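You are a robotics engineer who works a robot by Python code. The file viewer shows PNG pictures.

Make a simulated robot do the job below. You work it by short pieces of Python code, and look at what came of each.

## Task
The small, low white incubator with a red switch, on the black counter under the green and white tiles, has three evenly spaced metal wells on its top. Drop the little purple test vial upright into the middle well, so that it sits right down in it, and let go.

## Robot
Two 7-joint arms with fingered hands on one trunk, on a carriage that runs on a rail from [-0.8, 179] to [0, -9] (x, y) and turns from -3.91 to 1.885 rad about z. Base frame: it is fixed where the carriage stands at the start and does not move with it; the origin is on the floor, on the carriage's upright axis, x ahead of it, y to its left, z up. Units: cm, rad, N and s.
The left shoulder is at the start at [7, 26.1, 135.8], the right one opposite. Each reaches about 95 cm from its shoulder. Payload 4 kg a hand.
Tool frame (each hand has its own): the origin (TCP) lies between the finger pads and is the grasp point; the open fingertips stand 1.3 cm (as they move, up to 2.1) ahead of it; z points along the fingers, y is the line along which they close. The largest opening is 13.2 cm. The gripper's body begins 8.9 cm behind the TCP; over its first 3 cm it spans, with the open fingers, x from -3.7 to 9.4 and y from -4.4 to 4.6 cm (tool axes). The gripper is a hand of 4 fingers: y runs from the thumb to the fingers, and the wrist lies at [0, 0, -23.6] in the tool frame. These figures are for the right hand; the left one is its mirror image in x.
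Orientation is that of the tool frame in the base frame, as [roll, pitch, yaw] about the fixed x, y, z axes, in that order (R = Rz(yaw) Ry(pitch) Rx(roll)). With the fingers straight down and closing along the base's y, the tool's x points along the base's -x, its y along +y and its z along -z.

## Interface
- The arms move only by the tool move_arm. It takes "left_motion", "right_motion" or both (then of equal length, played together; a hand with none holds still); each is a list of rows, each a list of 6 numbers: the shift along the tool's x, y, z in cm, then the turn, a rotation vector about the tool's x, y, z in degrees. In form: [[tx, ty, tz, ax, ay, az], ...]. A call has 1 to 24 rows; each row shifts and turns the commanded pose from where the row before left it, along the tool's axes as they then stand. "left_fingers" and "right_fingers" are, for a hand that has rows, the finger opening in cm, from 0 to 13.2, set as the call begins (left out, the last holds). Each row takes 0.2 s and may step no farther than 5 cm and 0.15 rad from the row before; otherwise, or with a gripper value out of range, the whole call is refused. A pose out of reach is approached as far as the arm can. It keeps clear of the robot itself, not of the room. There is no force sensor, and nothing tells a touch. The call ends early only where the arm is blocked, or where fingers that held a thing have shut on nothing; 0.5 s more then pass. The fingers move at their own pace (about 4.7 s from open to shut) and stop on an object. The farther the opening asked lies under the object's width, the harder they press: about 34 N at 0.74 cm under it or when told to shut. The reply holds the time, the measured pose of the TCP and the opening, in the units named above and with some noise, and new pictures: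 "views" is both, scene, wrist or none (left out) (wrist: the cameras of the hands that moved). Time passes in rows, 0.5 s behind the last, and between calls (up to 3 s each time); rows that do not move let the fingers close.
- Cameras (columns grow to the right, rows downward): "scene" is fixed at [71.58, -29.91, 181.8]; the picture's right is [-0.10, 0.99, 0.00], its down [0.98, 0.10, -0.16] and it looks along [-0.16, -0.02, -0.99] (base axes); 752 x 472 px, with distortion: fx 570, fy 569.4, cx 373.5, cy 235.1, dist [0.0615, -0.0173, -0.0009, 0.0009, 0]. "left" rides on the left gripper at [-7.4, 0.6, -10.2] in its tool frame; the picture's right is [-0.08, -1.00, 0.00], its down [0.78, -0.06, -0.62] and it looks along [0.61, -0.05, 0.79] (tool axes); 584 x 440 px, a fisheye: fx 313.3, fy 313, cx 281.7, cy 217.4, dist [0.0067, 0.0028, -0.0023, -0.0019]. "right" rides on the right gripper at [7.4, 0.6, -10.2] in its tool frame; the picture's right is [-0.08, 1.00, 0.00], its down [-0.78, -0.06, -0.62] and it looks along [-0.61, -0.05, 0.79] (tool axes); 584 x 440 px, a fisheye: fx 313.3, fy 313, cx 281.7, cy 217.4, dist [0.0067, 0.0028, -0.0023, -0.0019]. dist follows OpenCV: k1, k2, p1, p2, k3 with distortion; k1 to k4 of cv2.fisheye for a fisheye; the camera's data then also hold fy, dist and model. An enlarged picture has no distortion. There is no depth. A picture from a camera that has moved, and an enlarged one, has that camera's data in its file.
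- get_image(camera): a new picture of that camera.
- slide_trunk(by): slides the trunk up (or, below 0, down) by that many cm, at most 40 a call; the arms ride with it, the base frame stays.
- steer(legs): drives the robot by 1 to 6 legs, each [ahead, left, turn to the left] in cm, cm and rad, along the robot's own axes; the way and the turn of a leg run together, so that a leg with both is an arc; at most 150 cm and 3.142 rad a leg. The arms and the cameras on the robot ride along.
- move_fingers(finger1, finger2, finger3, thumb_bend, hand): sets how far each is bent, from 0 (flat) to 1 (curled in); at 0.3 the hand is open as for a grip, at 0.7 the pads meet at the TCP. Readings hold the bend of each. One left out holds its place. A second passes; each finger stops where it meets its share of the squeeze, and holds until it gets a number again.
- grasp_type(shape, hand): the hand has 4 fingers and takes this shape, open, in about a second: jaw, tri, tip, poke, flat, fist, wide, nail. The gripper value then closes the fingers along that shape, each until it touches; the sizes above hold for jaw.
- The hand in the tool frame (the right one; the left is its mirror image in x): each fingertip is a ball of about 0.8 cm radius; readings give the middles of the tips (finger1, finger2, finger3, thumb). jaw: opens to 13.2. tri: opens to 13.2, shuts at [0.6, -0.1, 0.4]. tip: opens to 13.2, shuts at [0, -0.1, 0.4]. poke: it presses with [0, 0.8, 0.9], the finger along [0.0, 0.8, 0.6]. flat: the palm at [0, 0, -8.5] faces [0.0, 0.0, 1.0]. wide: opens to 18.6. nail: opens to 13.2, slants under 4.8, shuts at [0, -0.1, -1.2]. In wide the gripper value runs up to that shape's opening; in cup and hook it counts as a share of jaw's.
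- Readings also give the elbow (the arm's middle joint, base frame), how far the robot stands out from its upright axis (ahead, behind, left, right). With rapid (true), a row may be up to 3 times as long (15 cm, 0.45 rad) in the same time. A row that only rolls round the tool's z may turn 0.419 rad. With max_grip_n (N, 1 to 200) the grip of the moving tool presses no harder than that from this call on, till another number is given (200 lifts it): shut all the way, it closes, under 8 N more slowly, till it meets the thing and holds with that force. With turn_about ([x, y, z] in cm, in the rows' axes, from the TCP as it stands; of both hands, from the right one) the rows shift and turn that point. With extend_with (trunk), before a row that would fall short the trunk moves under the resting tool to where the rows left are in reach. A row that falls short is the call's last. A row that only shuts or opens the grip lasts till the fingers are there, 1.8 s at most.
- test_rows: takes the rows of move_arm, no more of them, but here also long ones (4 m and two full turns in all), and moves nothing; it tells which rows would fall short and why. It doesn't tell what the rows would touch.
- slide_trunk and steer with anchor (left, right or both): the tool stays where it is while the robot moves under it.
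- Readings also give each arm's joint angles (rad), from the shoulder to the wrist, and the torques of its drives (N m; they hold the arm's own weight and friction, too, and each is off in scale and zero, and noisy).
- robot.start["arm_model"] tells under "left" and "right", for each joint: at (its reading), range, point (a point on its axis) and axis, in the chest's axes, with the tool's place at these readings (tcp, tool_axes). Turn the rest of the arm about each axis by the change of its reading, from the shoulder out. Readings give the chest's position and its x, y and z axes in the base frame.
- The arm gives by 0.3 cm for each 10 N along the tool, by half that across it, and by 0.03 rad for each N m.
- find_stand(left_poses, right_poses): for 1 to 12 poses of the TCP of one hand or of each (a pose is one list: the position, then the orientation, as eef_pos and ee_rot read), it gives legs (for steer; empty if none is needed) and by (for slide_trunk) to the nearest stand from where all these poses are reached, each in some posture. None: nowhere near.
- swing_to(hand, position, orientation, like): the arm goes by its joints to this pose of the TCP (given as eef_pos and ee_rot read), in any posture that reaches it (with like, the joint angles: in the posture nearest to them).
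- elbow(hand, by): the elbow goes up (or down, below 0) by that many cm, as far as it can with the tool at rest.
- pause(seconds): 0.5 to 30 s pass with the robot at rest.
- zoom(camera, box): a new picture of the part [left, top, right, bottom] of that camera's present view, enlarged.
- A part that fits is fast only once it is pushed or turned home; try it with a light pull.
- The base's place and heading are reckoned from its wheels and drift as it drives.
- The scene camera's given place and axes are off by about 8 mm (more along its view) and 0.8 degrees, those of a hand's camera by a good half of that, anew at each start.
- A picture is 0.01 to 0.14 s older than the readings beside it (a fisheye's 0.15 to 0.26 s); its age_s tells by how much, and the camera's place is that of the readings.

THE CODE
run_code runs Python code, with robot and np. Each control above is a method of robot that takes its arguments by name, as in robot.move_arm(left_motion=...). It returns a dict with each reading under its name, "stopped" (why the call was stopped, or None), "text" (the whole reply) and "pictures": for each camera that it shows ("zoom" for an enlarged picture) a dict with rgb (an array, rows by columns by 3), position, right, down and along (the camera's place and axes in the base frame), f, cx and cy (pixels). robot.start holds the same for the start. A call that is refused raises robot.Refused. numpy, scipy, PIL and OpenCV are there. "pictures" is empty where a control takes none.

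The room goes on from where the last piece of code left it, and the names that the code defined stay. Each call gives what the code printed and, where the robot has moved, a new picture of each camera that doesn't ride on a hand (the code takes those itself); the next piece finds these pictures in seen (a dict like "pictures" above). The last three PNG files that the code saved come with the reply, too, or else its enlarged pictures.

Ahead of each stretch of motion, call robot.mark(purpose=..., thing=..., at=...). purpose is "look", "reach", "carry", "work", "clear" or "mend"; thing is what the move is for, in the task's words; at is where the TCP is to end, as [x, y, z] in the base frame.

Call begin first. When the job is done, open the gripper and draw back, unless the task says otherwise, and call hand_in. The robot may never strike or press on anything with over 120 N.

Request:
begin()

```text
The code runs in /workdir/runs/start0.
time_s: 0.0
left_eef_pos: [59.93, -0.9, 119.67]
left_ee_rot: [-3.14, 0.0, 3.142]
left_opening: 13.17
left_shape: jaw
left_bend: [0.3, 0.3, 0.3, 0.3]
left_fingertips: [[-2.28, 7.43, 0.47], [0.05, 7.44, 0.49], [2.28, 7.38, 0.43], [-0.02, -7.61, 0.38]]
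left_joint angles: [1.621, 0.131, -1.422, 1.101, -1.597, 1.731, -0.599]
left_joint torques: [23.34, 4.52, 7.97, 0.07, 0.87, -0.12, 0.41]
left_elbow: [44.15, 27.69, 137.95]
right_eef_pos: [39.94, -42.44, 116.69]
right_ee_rot: [-3.141, -0.001, -3.141]
right_opening: 13.18
right_shape: jaw
right_bend: [0.3, 0.3, 0.3, 0.3]
right_fingertips: [[2.29, 7.39, 0.49], [-0.01, 7.39, 0.45], [-2.33, 7.46, 0.5], [0.0, -7.49, 0.42]]
right_joint angles: [-0.195, 2.187, -0.108, 2.047, -1.121, 1.037, 1.951]
right_joint torques: [8.82, 9.94, 6.11, -0.72, 0.98, 0.03, -0.15]
right_elbow: [14.25, -56.65, 155.71]
trunk travel left (down, up): [-83.5, 10.5]
robot x, y, heading: [0.12, 0.09, 0.002]
stands out: [70.2, 21.8, 200.1, 64.8]
chest position: [-0.01, -0.05, 135.79]
chest axes: [[1.0, 0.0, 0.0], [0.0, 1.0, 0.0], [0.0, 0.0, 1.0]]
at 0 s; pictures: scene
```

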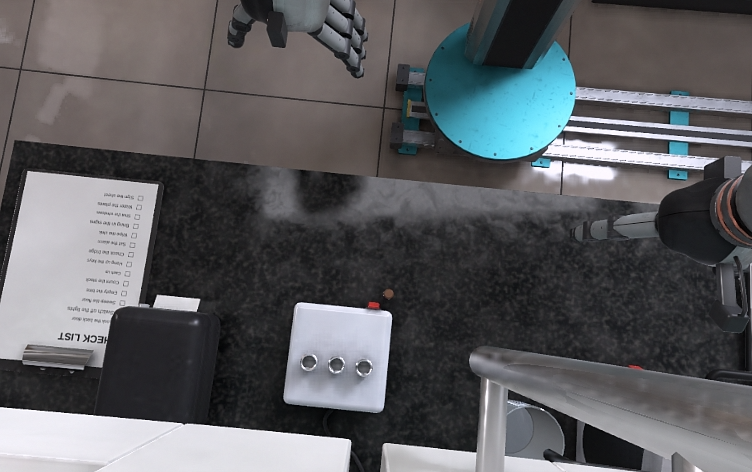

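```python
from PIL import Image
import cv2, json
print(robot.start.keys())
def save(p,name):
    Image.fromarray(np.asarray(p['rgb']).astype(np.uint8)).save(name)
def info(p):
    return {k:(np.round(v,4).tolist() if isinstance(v,(np.ndarray,list)) else v) for k,v in p.items() if k!='rgb'}
s=robot.start['pictures']['scene']; print(info(s))
z=robot.zoom(camera='scene',box=[270,270,430,430]); zp=z['pictures']['zoom']; print(info(zp)); save(zp,'z0.png')
l=robot.get_image(camera='left')['pictures']['left']; save(l,'l.png'); print(info(l))
r=robot.get_image(camera='right')['pictures']['right']; save(r,'r.png'); print(info(r))
print(robot.start['arm_model'])
```

```text
dict_keys(['stopped', 'text', 'time_s', 'left_eef_pos', 'left_ee_rot', 'left_opening', 'left_shape', 'left_bend', 'left_fingertips', 'left_joint angles', 'left_joint torques', 'left_elbow', 'right_eef_pos', 'right_ee_rot', 'right_opening', 'right_shape', 'right_bend', 'right_fingertips', 'right_joint angles', 'right_joint torques', 'right_elbow', 'trunk travel left (down, up)', 'robot x, y, heading', 'stands out', 'chest position', 'chest axes', 'pictures', 'arm_model'])
{'position': [71.58, -29.91, 181.8], 'right': [-0.1016, 0.9948, 0.0], 'down': [0.9818, 0.1003, -0.1612], 'along': [-0.1604, -0.0164, -0.9869], 'f': 570.0, 'cx': 373.5, 'cy': 235.1, 'fy': 569.4, 'dist': [0.0615, -0.0173, -0.0009, 0.0009, 0.0], 'model': 'radial', 'age_s': 0.017}
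{'position': [71.58, -29.91, 181.8], 'right': [-0.1016, 0.9948, 0.0], 'down': [0.9818, 0.1003, -0.1612], 'along': [-0.1604, -0.0164, -0.9869], 'f': 1689.5, 'cx': 445.4, 'cy': -103.4, 'age_s': 0.017}
{'position': [67.32, -0.41, 129.81], 'right': [0.0774, -0.997, 0.0002], 'down': [-0.7847, -0.0607, 0.617], 'along': [-0.6151, -0.0479, -0.787], 'f': 313.3, 'cx': 281.7, 'cy': 217.4, 'fy': 313.0, 'dist': [0.0067, 0.0028, -0.0023, -0.0019], 'model': 'fisheye', 'age_s': 0.232}
{'position': [32.42, -41.85, 126.87], 'right': [0.0777, 0.997, -0.0009], 'down': [0.7844, -0.0606, 0.6172], 'along': [0.6152, -0.0486, -0.7868], 'f': 313.3, 'cx': 281.7, 'cy': 217.4, 'fy': 313.0, 'dist': [0.0067, 0.0028, -0.0023, -0.0019], 'model': 'fisheye', 'age_s': 0.258}
{'left': {'at': [1.62106, 0.13073, -1.42227, 1.10043, -1.59663, 1.73154, -0.59935], 'range': [[-1.15192, 2.96706], [-0.40143, 2.56563], [-2.56563, 2.56563], [0.03491, 2.51327], [-2.86234, 2.86234], [-2.00713, 2.00713], [-3.00197, 3.00197]], 'point': [[7.0, 18.79, 0.0], [7.0, 26.1, 0.0], [18.07, 27.56, 0.56], [44.27, 27.89, 2.34], [52.76, 21.03, 3.95], [59.92, -0.94, 7.55], [59.92, -0.94, 2.05]], 'axis': [[0.0, -1.0, 0.0], [-0.0502, 0.0, 0.9987], [-0.9902, -0.1304, -0.0498], [0.0689, -0.1467, -0.9868], [-0.5569, 0.815, -0.16], [0.8257, 0.5642, 0.0], [0.0, 0.0, 1.0]], 'slides': [False, False, False, False, False, False, False], 'tcp': [59.92, -0.94, -16.09], 'tool_axes': [[-1.0, -0.0001, 0.0], [-0.0001, 1.0, 0.0], [0.0, 0.0, -1.0]]}, 'right': {'at': [-0.19583, 2.18637, -0.10804, 2.04762, -1.1205, 1.03725, 1.95093], 'range': [[-1.15192, 2.96706], [-0.40143, 2.56563], [-2.56563, 2.56563], [0.03491, 2.51327], [-2.86234, 2.86234], [-2.00713, 2.00713], [-3.00197, 3.00197]], 'point': [[7.0, -18.8, 0.0], [7.0, -26.11, 0.0], [8.26, -35.23, 6.33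], [14.19, -56.72, 20.23], [24.33, -55.7, 16.02], [39.9, -42.51, 4.6], [39.9, -42.51, -0.9]], 'axis': [[0.0, -1.0, 0.0], [-0.9809, 0.0, 0.1946], [0.1124, -0.8164, 0.5664], [0.2636, 0.5741, 0.7752], [0.7996, 0.3195, -0.5085], [-0.371, 0.9286, 0.0], [0.0, 0.0, -1.0]], 'slides': [False, False, False, False, False, False, False], 'tcp': [39.9, -42.51, -19.04], 'tool_axes': [[-1.0, 0.0001, 0.0], [0.0001, 1.0, 0.0], [0.0, 0.0, -1.0]]}}
at 0 s; pictures: z0.png, l.png, r.png
```

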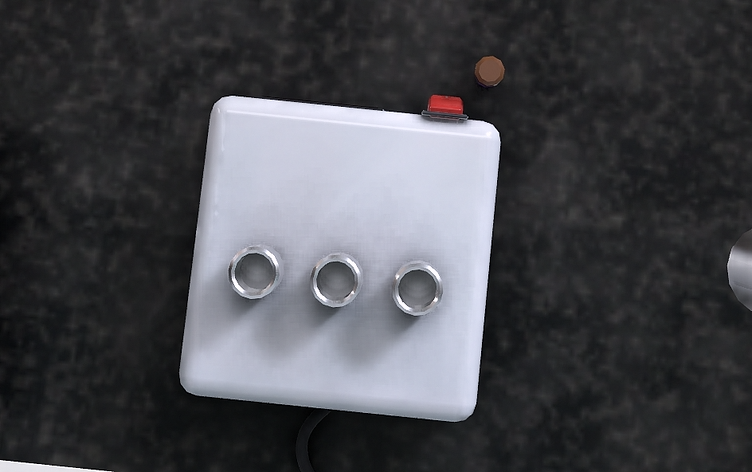

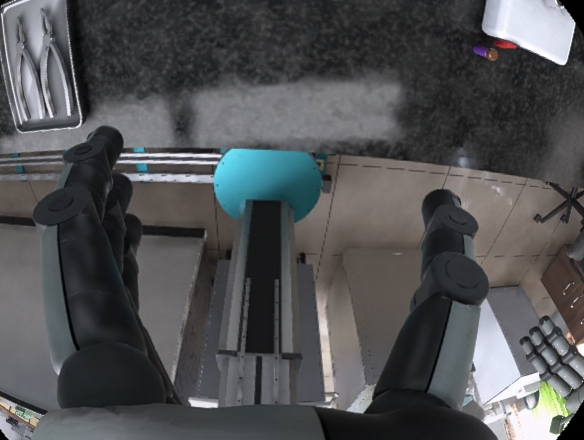

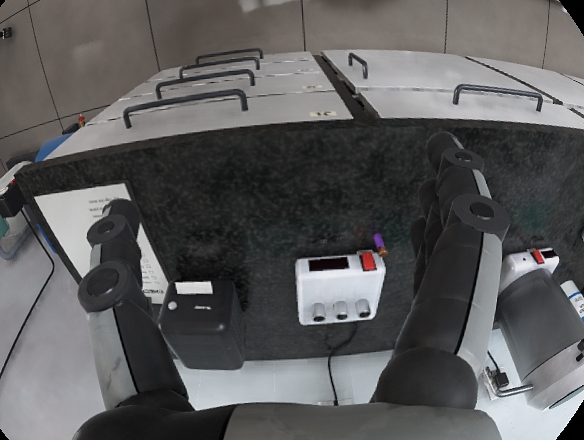

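```python
zr=robot.zoom(camera='right',box=[285,220,405,335])['pictures']['zoom']; save(zr,'zr.png'); print(info(zr), zr['rgb'].shape)
zl=robot.zoom(camera='left',box=[460,0,584,90])['pictures']['zoom']; save(zl,'zl.png'); print(info(zl), zl['rgb'].shape)
zs=robot.zoom(camera='scene',box=[340,270,420,325])['pictures']['zoom']; save(zs,'zs.png'); print(info(zs), zs['rgb'].shape)
```

```text
{'position': [32.42, -41.85, 126.87], 'right': [0.0777, 0.997, -0.0009], 'down': [0.7844, -0.0606, 0.6172], 'along': [0.6152, -0.0486, -0.7868], 'f': 1371.6, 'cx': -14.9, 'cy': 0.1, 'age_s': 0.258} (584, 584, 3)
{'position': [67.32, -0.41, 129.81], 'right': [0.0774, -0.997, 0.0002], 'down': [-0.7847, -0.0607, 0.617], 'along': [-0.6151, -0.0479, -0.787], 'f': 352.3, 'cx': -171.7, 'cy': 755.4, 'age_s': 0.232} (584, 584, 3)
{'position': [71.58, -29.91, 181.8], 'right': [-0.1016, 0.9948, 0.0], 'down': [0.9818, 0.1003, -0.1612], 'along': [-0.1604, -0.0164, -0.9869], 'f': 4889.5, 'cx': 320.5, 'cy': -299.9, 'age_s': 0.017} (472, 752, 3)
at 0 s; pictures: zr.png, zl.png, zs.png
```

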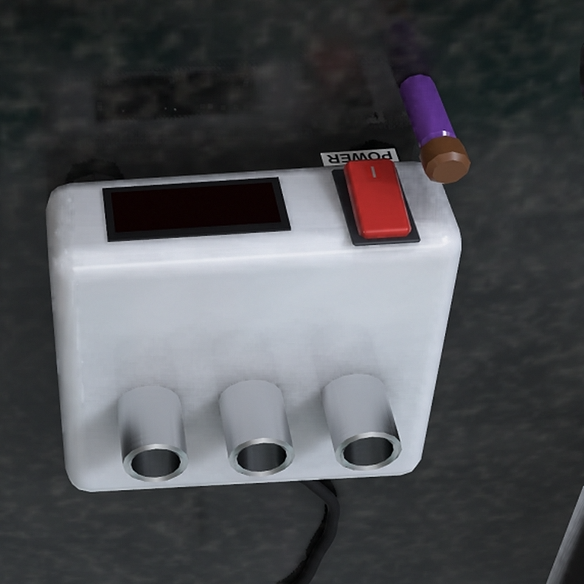

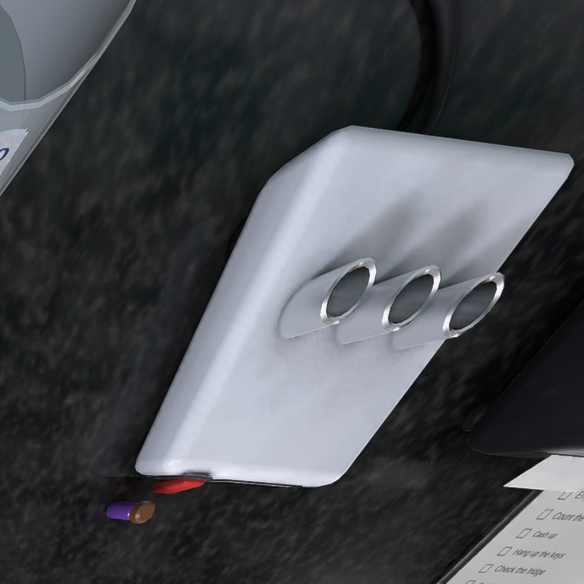

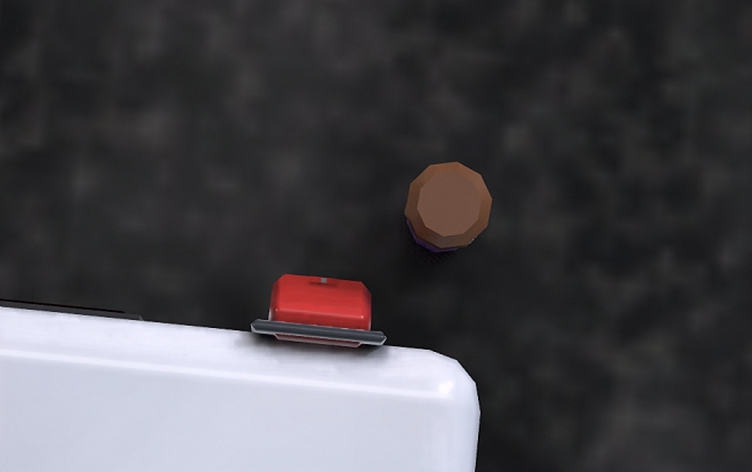

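```python
def ray(p,u,v):
    d=np.array(p['right'])*(u-p['cx'])/p['f']+np.array(p['down'])*(v-p['cy'])/p.get('fy',p['f'])+np.array(p['along'])
    return np.array(p['position'],float), d/np.linalg.norm(d)
def tri(rs):
    A=np.zeros((3,3));b=np.zeros(3)
    for o,d in rs:
        M=np.eye(3)-np.outer(d,d);A+=M;b+=M@o
    x=np.linalg.solve(A,b)
    return x,[round(float(np.linalg.norm(np.cross(x-o,d))),2) for o,d in rs]
def onz(p,u,v,z):
    o,d=ray(p,u,v); return o+d*(z-o[2])/d[2]
def proj(p,X):
    X=np.array(X)-np.array(p['position']); z=X@np.array(p['along'])
    return np.array([p['cx']+p['f']*(X@np.array(p['right']))/z,p['cy']+p['f']*(X@np.array(p['down']))/z])
np.set_printoptions(precision=2,suppress=True)
pts={'cap':[(zs,451,201),(zr,450,167),(zl,143,512)],
'w-':[(zp,254,271),(zr,156,462),(zl,474,305)],
'w0':[(zp,336,280),(zr,261,456),(zl,411,298)],
'w+':[(zp,417,288),(zr,368,450),(zl,349,291)]}
for k,v in pts.items():
    rs=[ray(*a) for a in v]
    print(k,tri(rs),tri(rs[1:]),tri(rs[:2]))
print('bottom',tri([ray(zr,416,85),ray(zl,113,510)]))
print('well base',tri([ray(zr,251,396),ray(zl,360,318)]))
a=robot.zoom(camera='right',box=[360,222,402,264])['pictures']['zoom']; save(a,'zr2.png'); zr2=a
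a=robot.zoom(camera='left',box=[465,30,515,75])['pictures']['zoom']; save(a,'zl2.png'); zl2=a
a=robot.zoom(camera='scene',box=[295,335,385,395])['pictures']['zoom']; save(a,'zs2.png'); zs2=a
```

```text
cap (array([ 66.81, -28.14,  93.06]), [0.76, 0.6, 0.6]) (array([ 67.43, -28.17,  92.68]), [0.34, 0.34]) (array([ 66.24, -28.49,  94.09]), [0.39, 0.39])
w- (array([ 78.  , -38.72,  96.78]), [0.71, 0.44, 0.67]) (array([ 78.74, -38.84,  96.43]), [0.26, 0.26]) (array([ 77.26, -38.89,  97.63]), [0.18, 0.18])
w0 (array([ 78.01, -34.73,  96.71]), [0.69, 0.49, 0.63]) (array([ 78.73, -34.84,  96.36]), [0.28, 0.28]) (array([ 77.31, -34.95,  97.52]), [0.26, 0.26])
w+ (array([ 77.97, -30.74,  96.72]), [0.68, 0.49, 0.6]) (array([ 78.67, -30.83,  96.37]), [0.26, 0.26]) (array([ 77.31, -31.01,  97.46]), [0.3, 0.3])
bottom (array([ 67.35, -28.3 ,  88.45]), [0.35, 0.35])
well base (array([ 78.51, -34.87,  93.87]), [0.23, 0.23])
at 0 s; pictures: zr2.png, zl2.png, zs2.png
```

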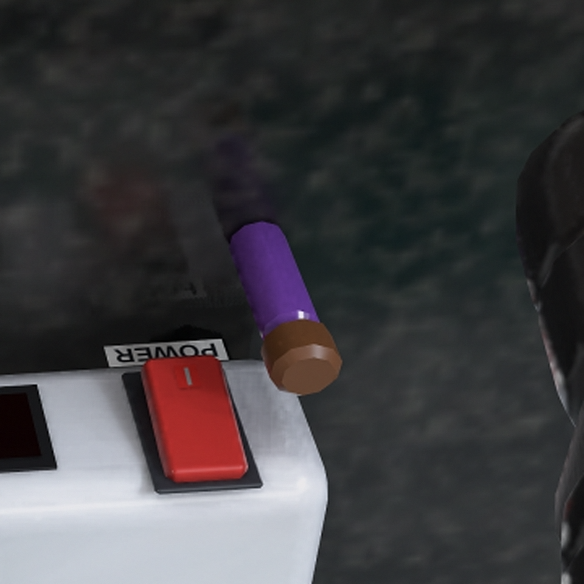

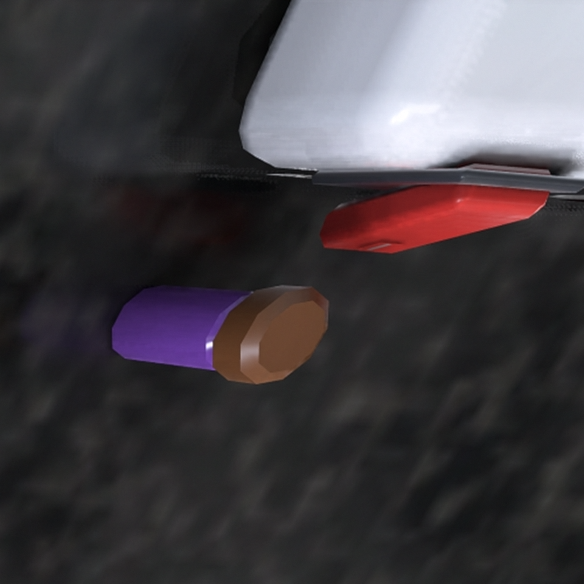

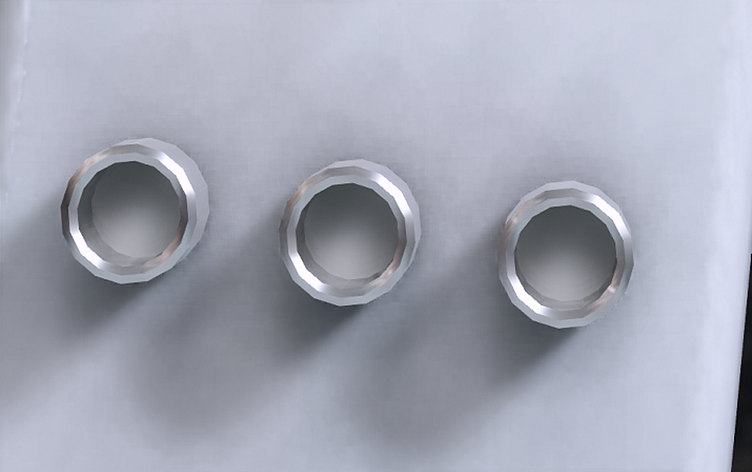

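```python
from scipy.spatial.transform import Rotation as Rot, Slerp
print('cap',onz(zs,450,202,92.7),'switch out',onz(zs,322,277,90.3),onz(zs,370,285,90.3),'plate',onz(zs,318,328,93.3),'corner',onz(zs,470,360,93))
print('cap tri',tri([ray(zr2,307,372),ray(zl2,293,336)]))
print('bottom',tri([ray(zr2,256,240),ray(zl2,143,323)]))
print('switch low corner',tri([ray(zr2,219,360),ray(zl2,322,243)]))
for p,w,X in [(zs,86,[67,-28.2,92.5]),(zs2,100,[78,-34.8,96.5]),(zs2,134,[78,-34.8,96.5]),(zr2,55,[67.3,-28.2,90]),(zr2,76,[67.3,-28.2,92.3])]:
    print(w*((np.array(X)-p['position'])@np.array(p['along']))/p['f'])
R0=Rot.from_matrix(np.diag([-1.,1,-1]))
def Rt(tilt,yaw=0): return Rot.from_euler('z',yaw,degrees=True)*Rot.from_euler('y',-tilt,degrees=True)*R0
def rows_from(P0,Ra,poses):
    rows=[];p=np.array(P0,float);R=Ra
    for q,S in poses:
        rows.append([float(x) for x in list(R.inv().apply(np.array(q)-p))+list((R.inv()*S).as_rotvec(degrees=True))]);p=np.array(q,float);R=S
    return rows
def ease(n): 
    t=np.arange(1,n+1)/n; return 0.5-0.5*np.cos(np.pi*t)
def bez(C,t):
    C=[np.array(c,float) for c in C]
    while len(C)>1: C=[a*(1-t)+b*t for a,b in zip(C[:-1],C[1:])]
    return C[0]
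cmdP=np.array([39.92,-42.48,116.72]);cmdR=R0
RG=Rt(42); print(RG.as_matrix())
zt=RG.apply([0,0,1])
G=np.array([67.2,-28.2,92.3])-0.3*zt
PRE=G-5*zt
sl=Slerp([0,1],Rot.concatenate([cmdR,RG]))
poses=[(bez([cmdP,PRE-9*zt,PRE],t),sl(min(1,t))) for t in ease(18)]
rows=rows_from(cmdP,cmdR,poses); print(np.array(rows))
print(robot.test_rows(right_motion=rows_from(cmdP,cmdR,poses+[(G,RG),(G+[0,0,10],RG),([78.3,-34.8,102.5],RG),([78.3,-34.8,98],RG)]))['text'])
a=robot.zoom(camera='scene',box=[210,0,390,100])['pictures']['zoom']; save(a,'a.png')
a=robot.zoom(camera='scene',box=[560,150,752,340])['pictures']['zoom']; save(a,'b.png')
```

```text
cap [ 66.05 -28.11  92.7 ] switch out [ 67.52 -30.3   90.3 ] [ 67.58 -29.39  90.3 ] plate [ 68.57 -30.26  93.3 ] corner [ 68.85 -27.48  93.  ]
cap tri (array([ 67.38, -28.32,  92.9 ]), [0.27, 0.27])
bottom (array([ 67.39, -28.3 ,  88.48]), [0.34, 0.34])
switch low corner (array([ 68.92, -29.55,  90.82]), [0.33, 0.33])
1.5625240184067903
1.8456028648720564
2.4731078389285557
1.2573329707151382
1.6742766510603142
[[-0.74  0.    0.67]
 [ 0.    1.    0.  ]
 [-0.67  0.   -0.74]]
[[-0.27  0.22  0.21  0.   -0.32  0.  ]
 [-0.79  0.63  0.62  0.   -0.95  0.  ]
 [-1.24  1.    1.02  0.   -1.55  0.  ]
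 [-1.6   1.3   1.39  0.   -2.1   0.  ]
 [-1.83  1.5   1.73  0.   -2.59  0.  ]
 [-1.92  1.6   2.02  0.   -3.    0.  ]
 [-1.89  1.6   2.24  0.   -3.32  0.  ]
 [-1.74  1.51  2.36  0.   -3.54  0.  ]
 [-1.5   1.35  2.39  0.   -3.65  0.  ]
 [-1.22  1.13  2.32  0.   -3.65  0.  ]
 [-0.93  0.89  2.15  0.   -3.54  0.  ]
 [-0.66  0.65  1.92  0.   -3.32  0.  ]
 [-0.43  0.44  1.64  0.   -3.    0.  ]
 [-0.25  0.26  1.33  0.   -2.59  0.  ]
 [-0.12  0.13  1.01  0.   -2.1   0.  ]
 [-0.05  0.05  0.71  0.   -1.55  0.  ]
 [-0.01  0.01  0.42  0.   -0.95  0.  ]
 [-0.    0.    0.14  0.   -0.32  0.  ]]
right hand would fall short: row 12, 13, 14, 15, 16, 17, 18, 19, 20, 21, 22 (row 12: joint 1, 7 at its end (1 is at the shoulder); short by 0.9 cm and 0.035 rad; another posture of the arm reaches the last pose; with extend_with the robot looks for a place from which the rows are in reach)
right fingertips at the last pose, as now bent (base frame): [[76.9, -27.4, 96.1], [78.6, -27.4, 97.7], [80.3, -27.4, 99.2], [78.6, -42.3, 97.7]]
at 0 s; pictures: scene, a.png, b.png
```

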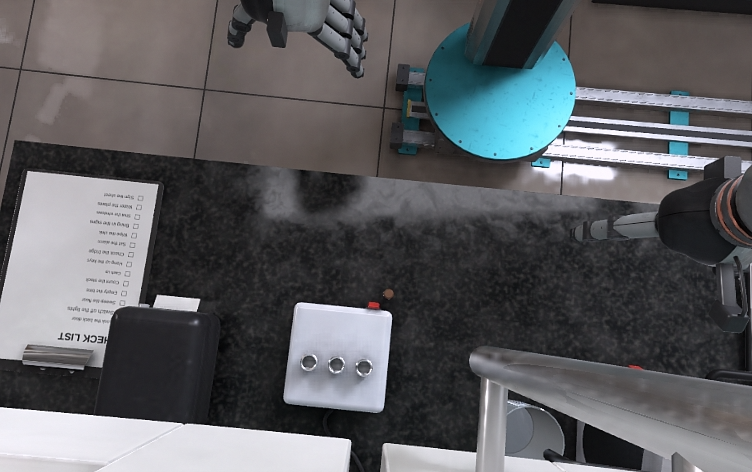

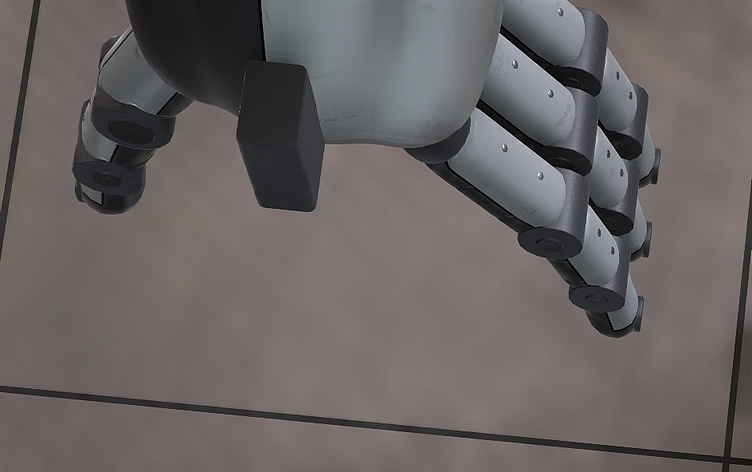

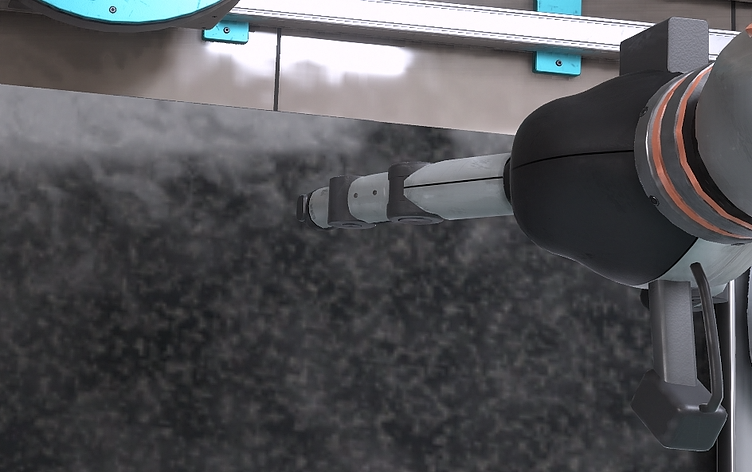

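```python
from scipy.optimize import least_squares
AM=robot.start['arm_model']['right']; CH=np.array([0,0,135.8])
def fk(q,full=False):
    R=np.eye(3);t=np.zeros(3);pts=[]
    for i in range(7):
        p=np.array(AM['point'][i]);a=np.array(AM['axis'][i]);a=a/np.linalg.norm(a)
        pts.append(R@p+t+CH)
        Ri=Rot.from_rotvec(a*(q[i]-AM['at'][i])).as_matrix()
        t=R@(p-Ri@p)+t;R=R@Ri
    P=R@np.array(AM['tcp'])+t+CH; RR=R@np.array(AM['tool_axes']).T
    return (P,RR,pts) if full else (P,RR)
lo,hi=np.array(AM['range']).T
def ik(P,R,q0,w=0.02):
    def f(q):
        p,r=fk(q); return np.r_[p-P,30*Rot.from_matrix(r@R.as_matrix().T).as_rotvec(),w*(q-q0)]
    s=least_squares(f,np.clip(q0,lo+1e-3,hi-1e-3),bounds=(lo,hi)); return s.x,np.linalg.norm(s.fun[:6])
q0=np.array(AM['at'])
for tilt in (25,35,42):
  for yaw in (-20,0,20,35):
    RG=Rt(tilt,yaw);zt=RG.apply([0,0,1]);G=np.array([67.2,-28.2,92.3])-0.3*zt;PRE=G-5*zt
    sl=Slerp([0,1],Rot.concatenate([cmdR,RG]))
    poses=[(bez([cmdP,PRE-9*zt,PRE],t),sl(min(1,t))) for t in ease(14)]+[(G,RG),(G+[0,0,10],RG),([78.3,-34.8,102.5],RG),([78.3,-34.8,98],RG)]
    q=q0
    for i,(P,R) in enumerate(poses):
        q,e=ik(np.array(P),R,q)
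        if i in(14,17): print('   ',q,round(e,2),fk(q,True)[2][3])
    print(tilt,yaw,robot.test_rows(right_motion=rows_from(cmdP,cmdR,poses))['text'].split('\n')[0][:230])
```

```text
[-1.15  2.57  0.47  1.6  -1.69  0.49  3.  ] 9.26 [ 37.39 -45.22 146.26]
    [-1.15  2.57  0.4   1.31 -1.22  0.44  2.45] 9.6 [ 37.33 -45.37 146.15]
25 -20 right hand would fall short: row 9, 10, 11, 12, 13, 14, 15, 16, 17, 18 (row 9: joint 1, 2 at its end (1 is at the shoulder); short by 0.5 cm and 0.0 rad; another posture of the arm reaches the last pose; with extend_with the robot
    [-1.15  2.57  0.4   1.58 -1.59  0.33  2.59] 7.9 [ 37.33 -45.38 146.14]
    [-1.15  2.57  0.28  1.32 -0.73  0.28  1.7 ] 8.45 [ 37.2  -45.68 145.94]
25 0 right hand would fall short: row 10, 11, 12, 13, 14, 15, 16, 17, 18 (row 10: joint 1, 2 at its end (1 is at the shoulder); short by 0.5 cm and 0.0 rad; another posture of the arm reaches the last pose; with extend_with the robot l
    [-1.15  2.57  0.23  1.82  0.56 -0.18  0.14] 6.34 [ 37.14 -45.81 145.88]
    [-1.15  2.57  0.38  1.61  1.56 -0.22 -0.86] 7.24 [ 37.31 -45.43 146.11]
25 20 right hand would fall short: row 11, 12, 13, 14, 15, 16, 17, 18 (row 11: joint 1, 2 at its end (1 is at the shoulder); short by 0.6 cm and 0.017 rad; another posture of the arm reaches the last pose; with extend_with the robot loo
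    [-1.15  2.57  0.24  1.81  0.92 -0.09 -0.46] 6.18 [ 37.16 -45.76 145.9 ]
    [-1.15  2.57  0.43  1.56  1.99 -0.25 -1.52] 7.75 [ 37.36 -45.3  146.2 ]
25 35 right hand would fall short: row 12, 13, 14, 15, 16, 17, 18 (row 12: joint 1, 2 at its end (1 is at the shoulder); short by 1.2 cm and 0.052 rad; another posture of the arm reaches the last pose; with extend_with the robot looks f
    [-1.15  2.57  0.47  1.58 -1.76  0.49  3.  ] 10.49 [ 37.39 -45.2  146.28]
    [-1.15  2.57  0.47  1.38 -1.68  0.44  2.87] 9.2 [ 37.39 -45.22 146.26]
35 -20 right hand would fall short: row 9, 10, 11, 12, 13, 14, 15, 16, 17, 18 (row 9: joint 1, 7 at its end (1 is at the shoulder); short by 1.5 cm and 0.052 rad; another posture of the arm reaches the last pose; with extend_with the rob
    [-1.15  2.57  0.45  1.64 -2.03  0.35  3.  ] 8.0 [ 37.37 -45.26 146.23]
    [-1.15  2.57  0.25  1.62  0.57 -0.23  0.41] 6.93 [ 37.17 -45.74 145.91]
35 0 right hand would fall short: row 11, 12, 13, 14, 15, 16, 17, 18 (row 11: joint 1, 2, 7 at its end (1 is at the shoulder); short by 1.8 cm and 0.052 rad; another posture of the arm reaches the last pose; with extend_with the robot 
    [-1.15  2.57  0.4   1.66 -2.28  0.16  2.97] 6.84 [ 37.33 -45.38 146.14]
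    [-1.15  2.57  0.28  1.59  1.19 -0.04 -0.5 ] 6.68 [ 37.2  -45.68 145.95]
35 20 right hand would fall short: row 12, 13, 14, 15, 16, 17, 18 (row 12: joint 1, 2 at its end (1 is at the shoulder); short by 1.0 cm and 0.035 rad; another posture of the arm reaches the last pose; with extend_with the robot looks f
    [-1.15  2.57  0.37  1.65 -2.53  0.01  3.  ] 6.8 [ 37.3  -45.46 146.09]
    [-1.15  2.57  0.33  1.39 -2.54 -0.18  3.  ] 9.36 [ 37.26 -45.55 146.02]
35 35 right hand would fall short: row 11, 12, 13, 14, 15, 16, 17, 18 (row 11: joint 1 at its end (1 is at the shoulder); short by 0.8 cm and 0.035 rad; another posture of the arm reaches the last pose; with extend_with the robot looks 
    [-1.15  2.57  0.48  1.57 -1.81  0.48  3.  ] 12.25 [ 37.4  -45.18 146.3 ]
    [-1.15  2.57  0.49  1.39 -1.84  0.45  3.  ] 9.42 [ 37.4  -45.17 146.3 ]
42 -20 right hand would fall short: row 8, 9, 10, 11, 12, 13, 14, 15, 16, 17, 18 (row 8: joint 1, 7 at its end (1 is at the shoulder); short by 1.3 cm and 0.035 rad; another posture of the arm reaches the last pose; with extend_with the 
    [-1.15  2.57  0.45  1.63 -2.06  0.34  3.  ] 9.22 [ 37.38 -45.25 146.24]
    [-1.15  2.57  0.41  1.4  -1.94  0.21  2.86] 7.61 [ 37.34 -45.34 146.17]
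42 0 right hand would fall short: row 10, 11, 12, 13, 14, 15, 16, 17, 18 (row 10: joint 1, 7 at its end (1 is at the shoulder); short by 2.5 cm and 0.07 rad; another posture of the arm reaches the last pose; with extend_with the robot 
    [-1.15  2.57  0.41  1.64 -2.33  0.15  3.  ] 7.39 [ 37.34 -45.36 146.16]
    [-1.15  2.57  0.37  1.41 -2.33 -0.01  3.  ] 7.47 [ 37.3  -45.46 146.09]
42 20 right hand would fall short: row 11, 12, 13, 14, 15, 16, 17, 18 (row 11: joint 1, 7 at its end (1 is at the shoulder); short by 0.9 cm and 0.035 rad; another posture of the arm reaches the last pose; with extend_with the robot loo
    [-1.15  2.57  0.38  1.63 -2.53 -0.02  3.  ] 7.01 [ 37.31 -45.43 146.11]
    [-1.15  2.57  0.34  1.37 -2.52 -0.21  3.  ] 8.14 [ 37.27 -45.52 146.04]
42 35 right hand would fall short: row 10, 11, 12, 13, 14, 15, 16, 17, 18 (row 10: joint 1 at its end (1 is at the shoulder); short by 0.6 cm and 0.017 rad; another posture of the arm reaches the last pose; with extend_with the robot lo
at 0 s; pictures: scene
```

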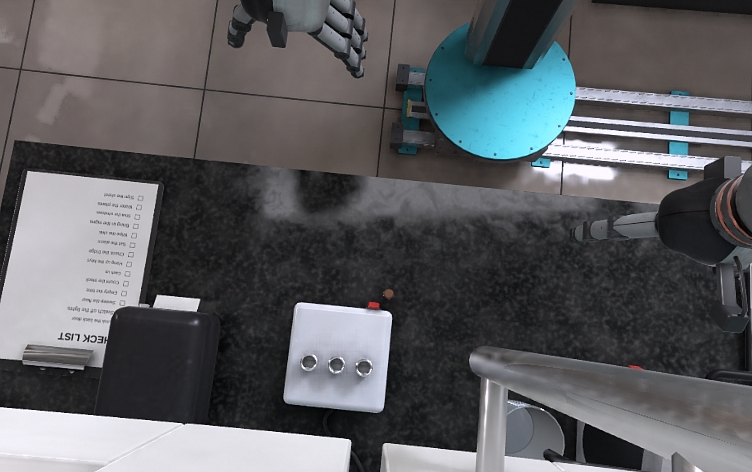

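```python
RG=Rt(40,0);zt=RG.apply([0,0,1]);G=np.array([67.2,-28.2,92.3])-0.3*zt
PRE0=G-13*zt
print(PRE0)
rng=np.random.default_rng(0);sols=[]
for i in range(150):
    q,e=ik(PRE0,RG,rng.uniform(lo,hi),w=0.005)
    if e<0.05 and all(np.linalg.norm(q-s)>0.35 for s in sols): sols.append(q)
sols.sort(key=lambda q:np.linalg.norm(q-q0))
for q in sols[:22]:
    path=[fk(q0+(q-q0)*t,True) for t in np.linspace(0,1,21)]
    P=np.array([p[0] for p in path]); d=PRE0-cmdP
    dev=np.linalg.norm(np.cross(P-cmdP,d/np.linalg.norm(d)),axis=1).max()
    qq=q;es=[]
    for X in (G,G+[0,0,10],[78.3,-34.8,102.5],[78.3,-34.8,98]):
        qq,e=ik(np.array(X),RG,qq);es.append(round(qq[5],2))
    print(q,'d%.1f'%np.linalg.norm(q-q0),'m%.2f'%np.minimum(q-lo,hi-q).min(),'elb',path[-1][2][3],'dev%.1f'%dev,'minz%.1f maxx%.1f'%(P[:,2].min(),P[:,0].max()),np.array(es))
```

```text
[ 58.65 -28.2  102.49]
[ 0.57  0.89 -0.66  2.04 -2.56  1.34  2.36] d2.2 m0.30 elb [ 22.52 -53.98 116.29] dev10.9 minz100.7 maxx58.7 [1.06 1.27 1.08 0.98]
[ 0.39  0.75 -0.39  2.05 -2.63  1.43  2.17] d2.2 m0.23 elb [ 20.42 -50.53 110.87] dev10.1 minz100.9 maxx58.7 [1.13 1.36 1.16 1.06]
[ 0.81  0.99 -0.96  2.03 -2.51  1.25  2.52] d2.3 m0.36 elb [ 24.57 -55.81 121.42] dev11.7 minz100.6 maxx58.7 [0.99 1.18 0.98 0.89]
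[ 0.27  0.55 -0.16  2.07 -2.73  1.52  1.94] d2.4 m0.14 elb [ 18.52 -45.04 105.69] dev9.0 minz101.2 maxx58.7 [1.19 1.44 1.23 1.13]
[-1.06  2.57  0.16  2.17  0.08 -0.76  0.92] d2.6 m0.00 elb [ 36.04 -45.98 148.45] dev8.6 minz102.5 maxx58.8 [-0.47 -0.61 -0.26 -0.24]
[ 1.08  1.03 -1.31  2.02 -2.47  1.17  2.67] d2.6 m0.33 elb [ 26.6  -56.51 126.35] dev12.2 minz100.2 maxx58.7 [0.91 1.07 0.87 0.79]
[ 0.2   0.28  0.06  2.1  -2.86  1.59  1.66] d2.7 m0.00 elb [ 17.15 -36.76 101.43] dev7.5 minz102.0 maxx58.7 [1.22 1.48 1.27 1.16]
[-1.15  2.41  0.33  2.19  0.18 -0.84  0.67] d2.8 m0.00 elb [ 34.19 -50.18 144.73] dev11.2 minz102.5 maxx59.4 [-0.47 -0.61 -0.26 -0.24]
[ 1.37  1.02 -1.65  2.02 -2.45  1.08  2.82] d2.9 m0.18 elb [ 28.6  -56.26 131.07] dev12.6 minz99.7 maxx58.7 [0.83 0.97 0.76 0.68]
[ 1.66  0.95 -2.02  2.02 -2.43  0.98  3.  ] d3.4 m0.00 elb [ 31.   -54.76 136.62] dev12.6 minz98.7 maxx58.7 [0.74 0.84 0.62 0.55]
[ 0.92  1.03 -1.45  2.22  0.35 -1.23 -0.18] d4.0 m0.29 elb [ 24.65 -56.45 122.93] dev14.5 minz102.5 maxx62.0 [-0.97 -1.14 -0.91 -0.84]
[ 0.64  0.95 -1.1   2.22  0.33 -1.32 -0.37] d4.0 m0.30 elb [ 22.43 -54.73 117.35] dev16.5 minz102.5 maxx62.7 [-1.05 -1.25 -1.04 -0.95]
[ 1.26  1.05 -1.85  2.22  0.34 -1.13 -0.  ] d4.1 m0.29 elb [ 26.92 -56.88 128.44] dev12.3 minz102.5 maxx61.3 [-0.88 -1.02 -0.76 -0.7 ]
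[ 0.37  0.74 -0.72  2.21  0.27 -1.45 -0.64] d4.2 m0.31 elb [ 19.57 -49.78 109.73] dev19.0 minz102.5 maxx63.5 [-1.14 -1.38 -1.17 -1.07]
[ 1.65  0.97 -2.33  2.21  0.31 -1.01  0.25] d4.4 m0.23 elb [ 29.95 -55.62 135.49] dev9.3 minz102.5 maxx59.9 [-0.78 -0.86 -0.54 -0.5 ]
[ 0.27  0.57 -0.54  2.19  0.21 -1.52 -0.84] d4.4 m0.32 elb [ 18.07 -44.78 105.35] dev20.5 minz102.5 maxx63.7 [-1.19 -1.44 -1.23 -1.13]
[ 1.83  0.88 -2.57  2.21  0.27 -0.94  0.41] d4.5 m0.00 elb [ 31.78 -53.85 139.58] dev8.4 minz102.5 maxx58.7 [-0.72 -0.76 -0.42 -0.41]
[ 0.2   0.31 -0.34  2.17  0.09 -1.6  -1.13] d4.7 m0.34 elb [ 16.89 -36.37 101.23] dev22.6 minz102.5 maxx63.7 [-1.24 -1.51 -1.3  -1.19]
[ 0.19 -0.01 -0.12  2.14 -0.07 -1.63 -1.47] d5.0 m0.37 elb [ 17.02 -25.23  99.79] dev25.2 minz102.5 maxx63.0 [-1.26 -1.54 -1.34 -1.23]
[-1.08  2.57  0.53  2.03 -2.52  0.75 -2.72] d5.0 m0.00 elb [ 36.54 -45.08 148.66] dev8.1 minz102.5 maxx58.7 [0.45 0.59 0.29 0.26]
[ 0.28 -0.4   0.17  2.1  -0.29 -1.59 -1.91] d5.4 m0.00 elb [ 19.43 -12.04 103.47] dev29.3 minz102.5 maxx60.8 [-1.24 -1.5  -1.33 -1.23]
[ 1.93  0.77 -2.39  2.02 -2.45  0.85 -3.  ] d6.2 m0.00 elb [ 34.16 -50.58 143.63] dev12.6 minz97.3 maxx58.7 [0.64 0.57 0.37 0.32]
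at 0 s; pictures: none, as the robot has not moved
```

```python
qL=sols[0]
box=np.array([[x,y,z] for x in(-4,4) for y in (-8.5,11.1) for z in(-13.8,1.3)]+[[9.4,y,z] for y in(-3,3) for z in(-8.9,-13)])
for t in np.linspace(0,1,11):
    P,R,pts=fk(qL*t+q0*(1-t),True); B=box@R.T+P
    print(P,B.min(0),B.max(0),pts[3])
print(RG.as_euler('xyz'))
```

```text
[ 39.9  -42.51 116.76] [ 30.5  -51.01 115.46] [ 43.9  -31.41 130.56] [ 14.19 -56.72 156.03]
[ 39.74 -44.85 114.79] [ 29.63 -53.44 113.25] [ 44.05 -33.59 128.81] [ 12.09 -59.28 152.28]
[ 39.92 -46.36 112.41] [ 29.16 -55.02 110.65] [ 44.47 -34.97 126.6 ] [ 10.58 -61.25 148.06]
[ 40.59 -46.99 109.81] [ 29.19 -55.7  107.85] [ 45.3  -35.52 124.11] [  9.75 -62.59 143.51]
[ 41.8  -46.74 107.19] [ 29.78 -55.46 105.03] [ 46.6  -35.21 121.56] [  9.65 -63.28 138.79]
[ 43.6  -45.6  104.76] [ 30.94 -54.32 102.4 ] [ 48.41 -34.05 119.16] [ 10.29 -63.31 134.09]
[ 45.95 -43.61 102.75] [ 32.66 -52.31 100.16] [ 50.7  -32.07 117.12] [ 11.63 -62.68 129.58]
[ 48.78 -40.81 101.35] [ 34.85 -49.47  98.52] [ 53.41 -29.31 115.62] [ 13.63 -61.41 125.4 ]
[ 51.96 -37.26 100.75] [ 37.42 -45.87  97.67] [ 56.41 -25.84 114.81] [ 16.19 -59.5  121.72]
[ 55.32 -33.02 101.09] [ 40.22 -41.58  97.76] [ 59.53 -21.74 114.79] [ 19.2  -57.01 118.65]
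[ 58.65 -28.2  102.49] [ 43.09 -36.7   98.92] [ 62.55 -17.1  115.63] [ 22.52 -53.98 116.29]
[3.14 0.7  3.14]
at 0 s; pictures: none, as the robot has not moved
```

```python
robot.mark(purpose='reach',thing='little purple test vial',at=[float(x) for x in G])
r=robot.grasp_type(shape='tip',hand='right')
r=robot.swing_to(hand='right',position=[float(x) for x in PRE0],orientation=[float(x) for x in RG.as_euler('xyz')],like=[float(x) for x in qL])
def show(r):
    for k in ('stopped','time_s','right_eef_pos','right_ee_rot','right_opening','right_bend','right_fingertips','right_joint angles','right_joint torques','right_elbow','chest position'): print(k,r.get(k))
show(r)
r1=robot.get_image(camera='right'); save(r1['pictures']['right'],'r.png')
```

```text
stopped None
time_s 3.8
right_eef_pos [58.61, -28.13, 102.45]
right_ee_rot [-3.14, 0.699, -3.14]
right_opening 13.18
right_bend [0.01, 0.3, 0.01, 0.3]
right_fingertips [[2.29, 10.29, -1.17], [-0.01, 7.39, 0.45], [-2.28, 10.33, -1.15], [0.02, -7.6, 0.4]]
right_joint angles [0.541, 0.873, -0.613, 2.04, -2.571, 1.353, 2.335]
right_joint torques [12.83, 6.46, 7.42, 4.56, 0.46, -0.47, -0.05]
right_elbow [22.35, -53.28, 115.35]
chest position [-0.11, -0.06, 135.85]
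at 4 s; pictures: scene, r.png
```

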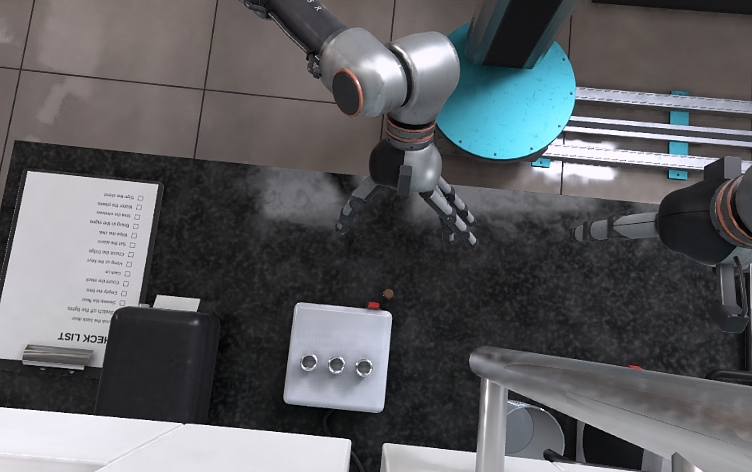

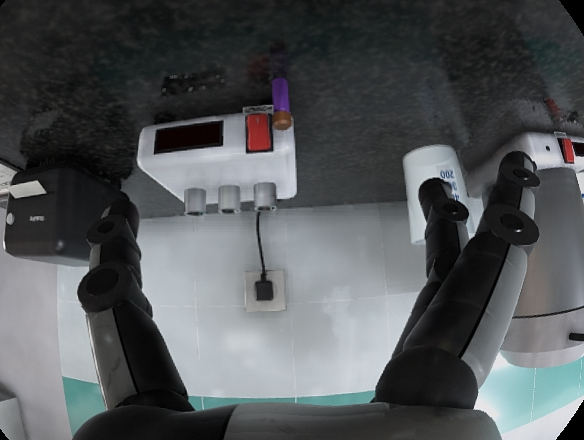

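```python
def Z(cam,box,name):
    r=robot.zoom(camera=cam,box=box); p=r['pictures']['zoom']; save(p,name); return p
B1=Z('right',[245,68,317,140],'a.png')
B2=Z('right',[175,145,287,250],'b.png')
BL=Z('left',[400,20,540,160],'c.png')
print(info(B1)); print(r1.keys())
```

```text
{'position': [46.57, -27.46, 105.58], 'right': [0.0609, 0.9969, 0.05], 'down': [0.2042, -0.0615, 0.977], 'along': [0.9771, -0.0493, -0.2072], 'f': 2178.6, 'cx': 297.2, 'cy': 1131.8, 'age_s': 0.234}
dict_keys(['stopped', 'text', 'taken', 'pictures'])
at 4 s; pictures: a.png, b.png, c.png
```

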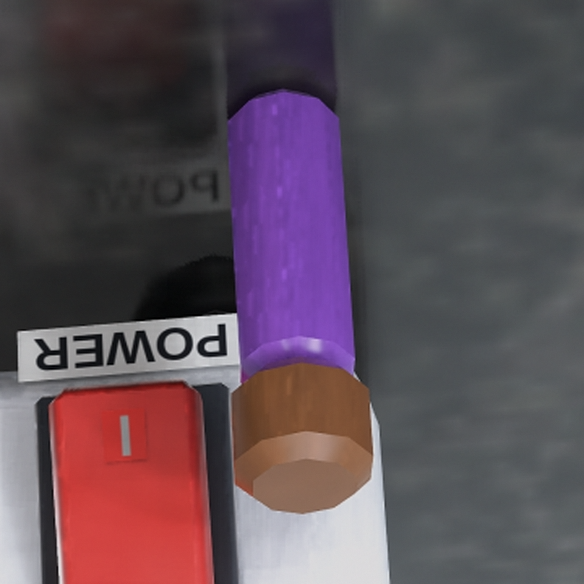

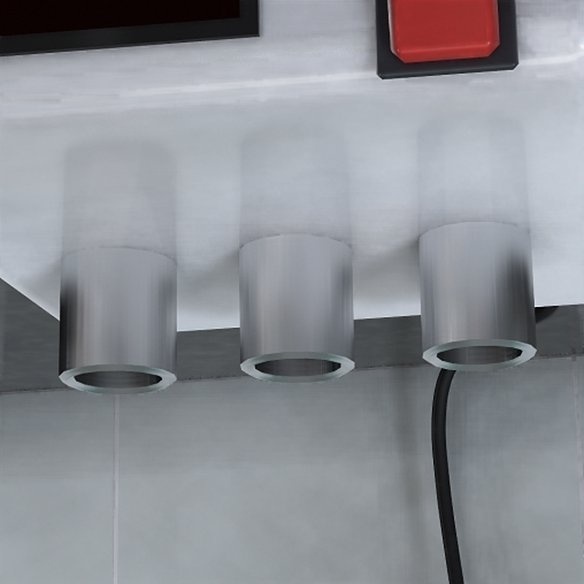

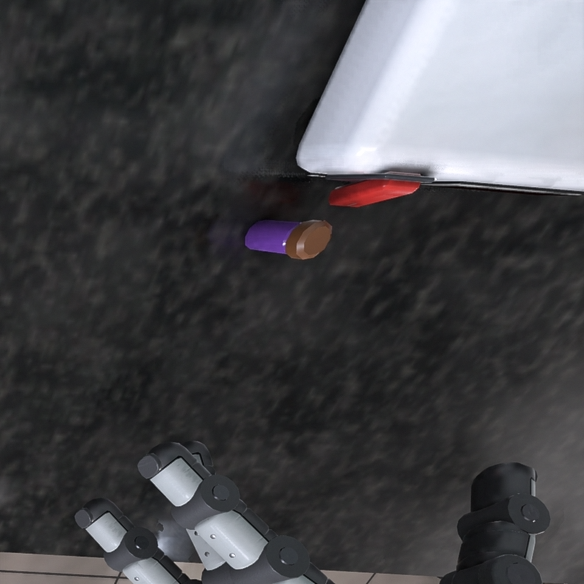

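```python
print('cap',tri([ray(B1,304,486),ray(zl2,293,336)]),tri([ray(B1,304,486),ray(zr2,307,372)]),tri([ray(B1,304,486),ray(zs,451,201)]))
print('bot',tri([ray(B1,284,121),ray(zl2,143,323)]),tri([ray(B1,284,121),ray(zr2,256,240)]))
print('well',tri([ray(B2,297,367),ray(zl,411,298)]),tri([ray(B2,297,367),ray(zr,261,456)]),tri([ray(B2,297,367),ray(zs2,347,235)]))
def onx(p,u,v,x):
    o,d=ray(p,u,v); return o+d*(x-o[0])/d[0]
for u,v in[(304,486),(303,468),(301,402),(284,121)]: print(onx(B1,u,v,67.2))
for u,v in[(297,367),(296,252)]: print(onx(B2,u,v,78.5))
```

```text
cap (array([ 67.33, -27.76,  94.01]), [0.44, 0.44]) (array([ 67.  , -28.43,  94.08]), [0.51, 0.51]) (array([ 66.17, -28.1 ,  94.96]), [0.04, 0.04])
bot (array([ 67.33, -27.73,  89.66]), [0.47, 0.47]) (array([ 67.49, -28.38,  89.37]), [0.51, 0.51])
well (array([ 78.3 , -34.19,  97.45]), [0.56, 0.56]) (array([ 77.83, -34.83,  97.63]), [0.47, 0.47]) (array([ 77.29, -34.52,  98.1 ]), [0.17, 0.17])
[ 67.2  -28.09  94.4 ]
[ 67.2  -28.09  94.2 ]
[ 67.2  -28.07  93.45]
[ 67.2  -28.09  90.12]
[ 78.5  -34.62  97.8 ]
[ 78.5  -34.6   95.22]
at 4 s; pictures: none, as the robot has not moved
```

```python
cmdP=PRE0.copy();cmdR=RG
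log=[('start',robot.start),('pre0',r)]
def go(poses,**kw):
    global cmdP,cmdR
    r=robot.move_arm(right_motion=rows_from(cmdP,cmdR,poses),**kw)
    cmdP=np.array(poses[-1][0],float);cmdR=poses[-1][1]
    print('cmd',cmdP);show(r);return r
def line(P,n,R=None):
    P=np.array(P,float);R=cmdR if R is None else R
    sl=Slerp([0,1],Rot.concatenate([cmdR,R]))
    return [(cmdP+(P-cmdP)*t,sl(min(1,t))) for t in ease(n)]
robot.mark(purpose='reach',thing='little purple test vial',at=[66.9,-28.1,93.8])
rC=go(line([63.7,-28.1,97.7],15),right_fingers=4.0)
C0=robot.get_image(camera='right')['pictures']['right']
CR=Z('right',[195,90,375,270],'a.png')
CS=Z('scene',[340,240,450,320],'b.png')
CL=Z('left',[455,25,555,125],'c.png')
```

```text
cmd [ 63.7 -28.1  97.7]
stopped None
time_s 9.2
right_eef_pos [63.83, -28.1, 97.74]
right_ee_rot [3.141, 0.701, -3.14]
right_opening 3.99
right_bend [0.01, 0.58, 0.01, 0.57]
right_fingertips [[2.26, 10.24, -1.19], [0.04, 2.7, 0.56], [-2.3, 10.21, -1.28], [0.0, -2.99, 0.33]]
right_joint angles [0.557, 0.771, -0.646, 1.812, -2.625, 1.216, 2.243]
right_joint torques [14.89, 5.38, 7.1, 5.1, 0.54, -0.39, -0.09]
right_elbow [23.97, -50.45, 113.29]
chest position [-0.12, -0.08, 135.85]
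at 9 s; pictures: scene, a.png, b.png, c.png
```

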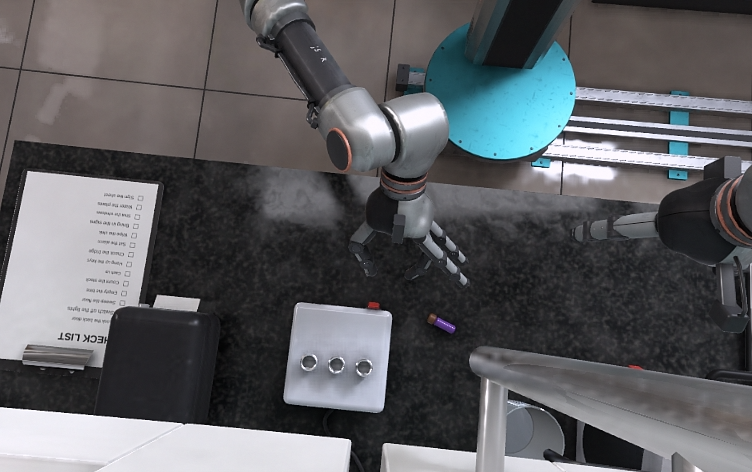

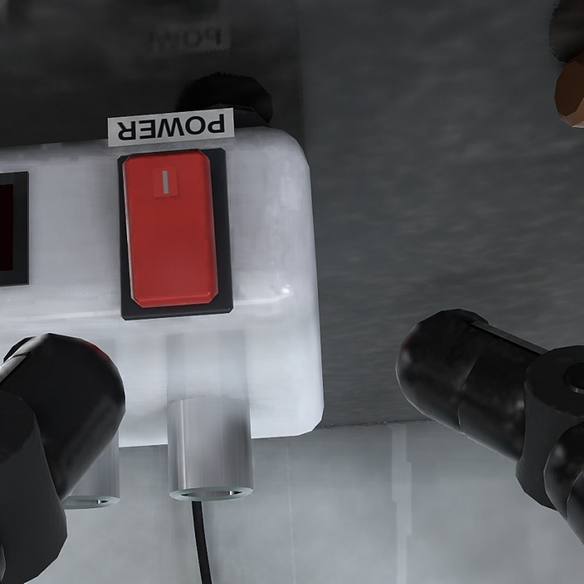

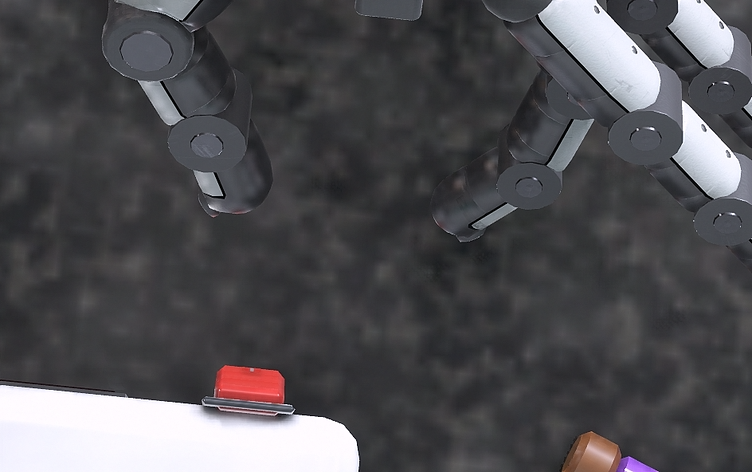

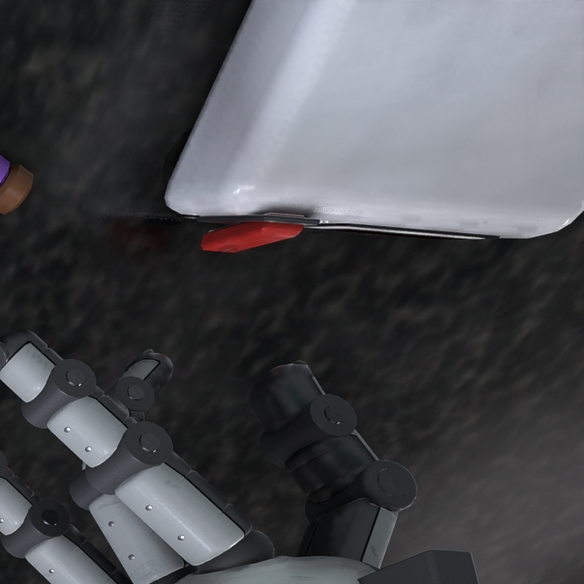

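```python
log.append(('C',rC))
DS=Z('scene',[402,298,482,350],'a.png')
p=robot.get_image(camera='right')['pictures']['right'];save(p,'b.png')
p=robot.get_image(camera='left')['pictures']['left'];save(p,'c.png')
print(rC['text'])
```

```text
time_s: 9.2
left_eef_pos: [59.93, -0.9, 119.67]
left_ee_rot: [-3.14, 0.0, 3.142]
left_opening: 13.17
left_shape: jaw
left_bend: [0.3, 0.3, 0.3, 0.3]
left_fingertips: [[-2.28, 7.43, 0.47], [0.05, 7.44, 0.49], [2.28, 7.38, 0.43], [-0.02, -7.61, 0.38]]
left_joint angles: [1.62, 0.131, -1.422, 1.101, -1.597, 1.731, -0.599]
left_joint torques: [23.56, 4.73, 8.77, 0.35, 0.94, -0.09, 0.39]
left_elbow: [44.15, 27.69, 137.95]
right_eef_pos: [63.83, -28.1, 97.74]
right_ee_rot: [3.141, 0.701, -3.14]
right_opening: 3.99
right_shape: tip
right_bend: [0.01, 0.58, 0.01, 0.57]
right_fingertips: [[2.26, 10.24, -1.19], [0.04, 2.7, 0.56], [-2.3, 10.21, -1.28], [0.0, -2.99, 0.33]]
right_joint angles: [0.557, 0.771, -0.646, 1.812, -2.625, 1.216, 2.243]
right_joint torques: [14.89, 5.38, 7.1, 5.1, 0.54, -0.39, -0.09]
right_elbow: [23.97, -50.45, 113.29]
right joints allow a turn about the tool's z of: [1.222, -6.283]
trunk travel left (down, up): [-83.5, 10.5]
robot x, y, heading: [0.12, 0.09, 0.002]
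stands out: [70.2, 21.8, 200.1, 59.2]
chest position: [-0.12, -0.08, 135.85]
chest axes: [[1.0, 0.0, 0.0], [0.0, 1.0, 0.0001], [0.0, -0.0001, 1.0]]
at 9 s; pictures: a.png, b.png, c.png
```

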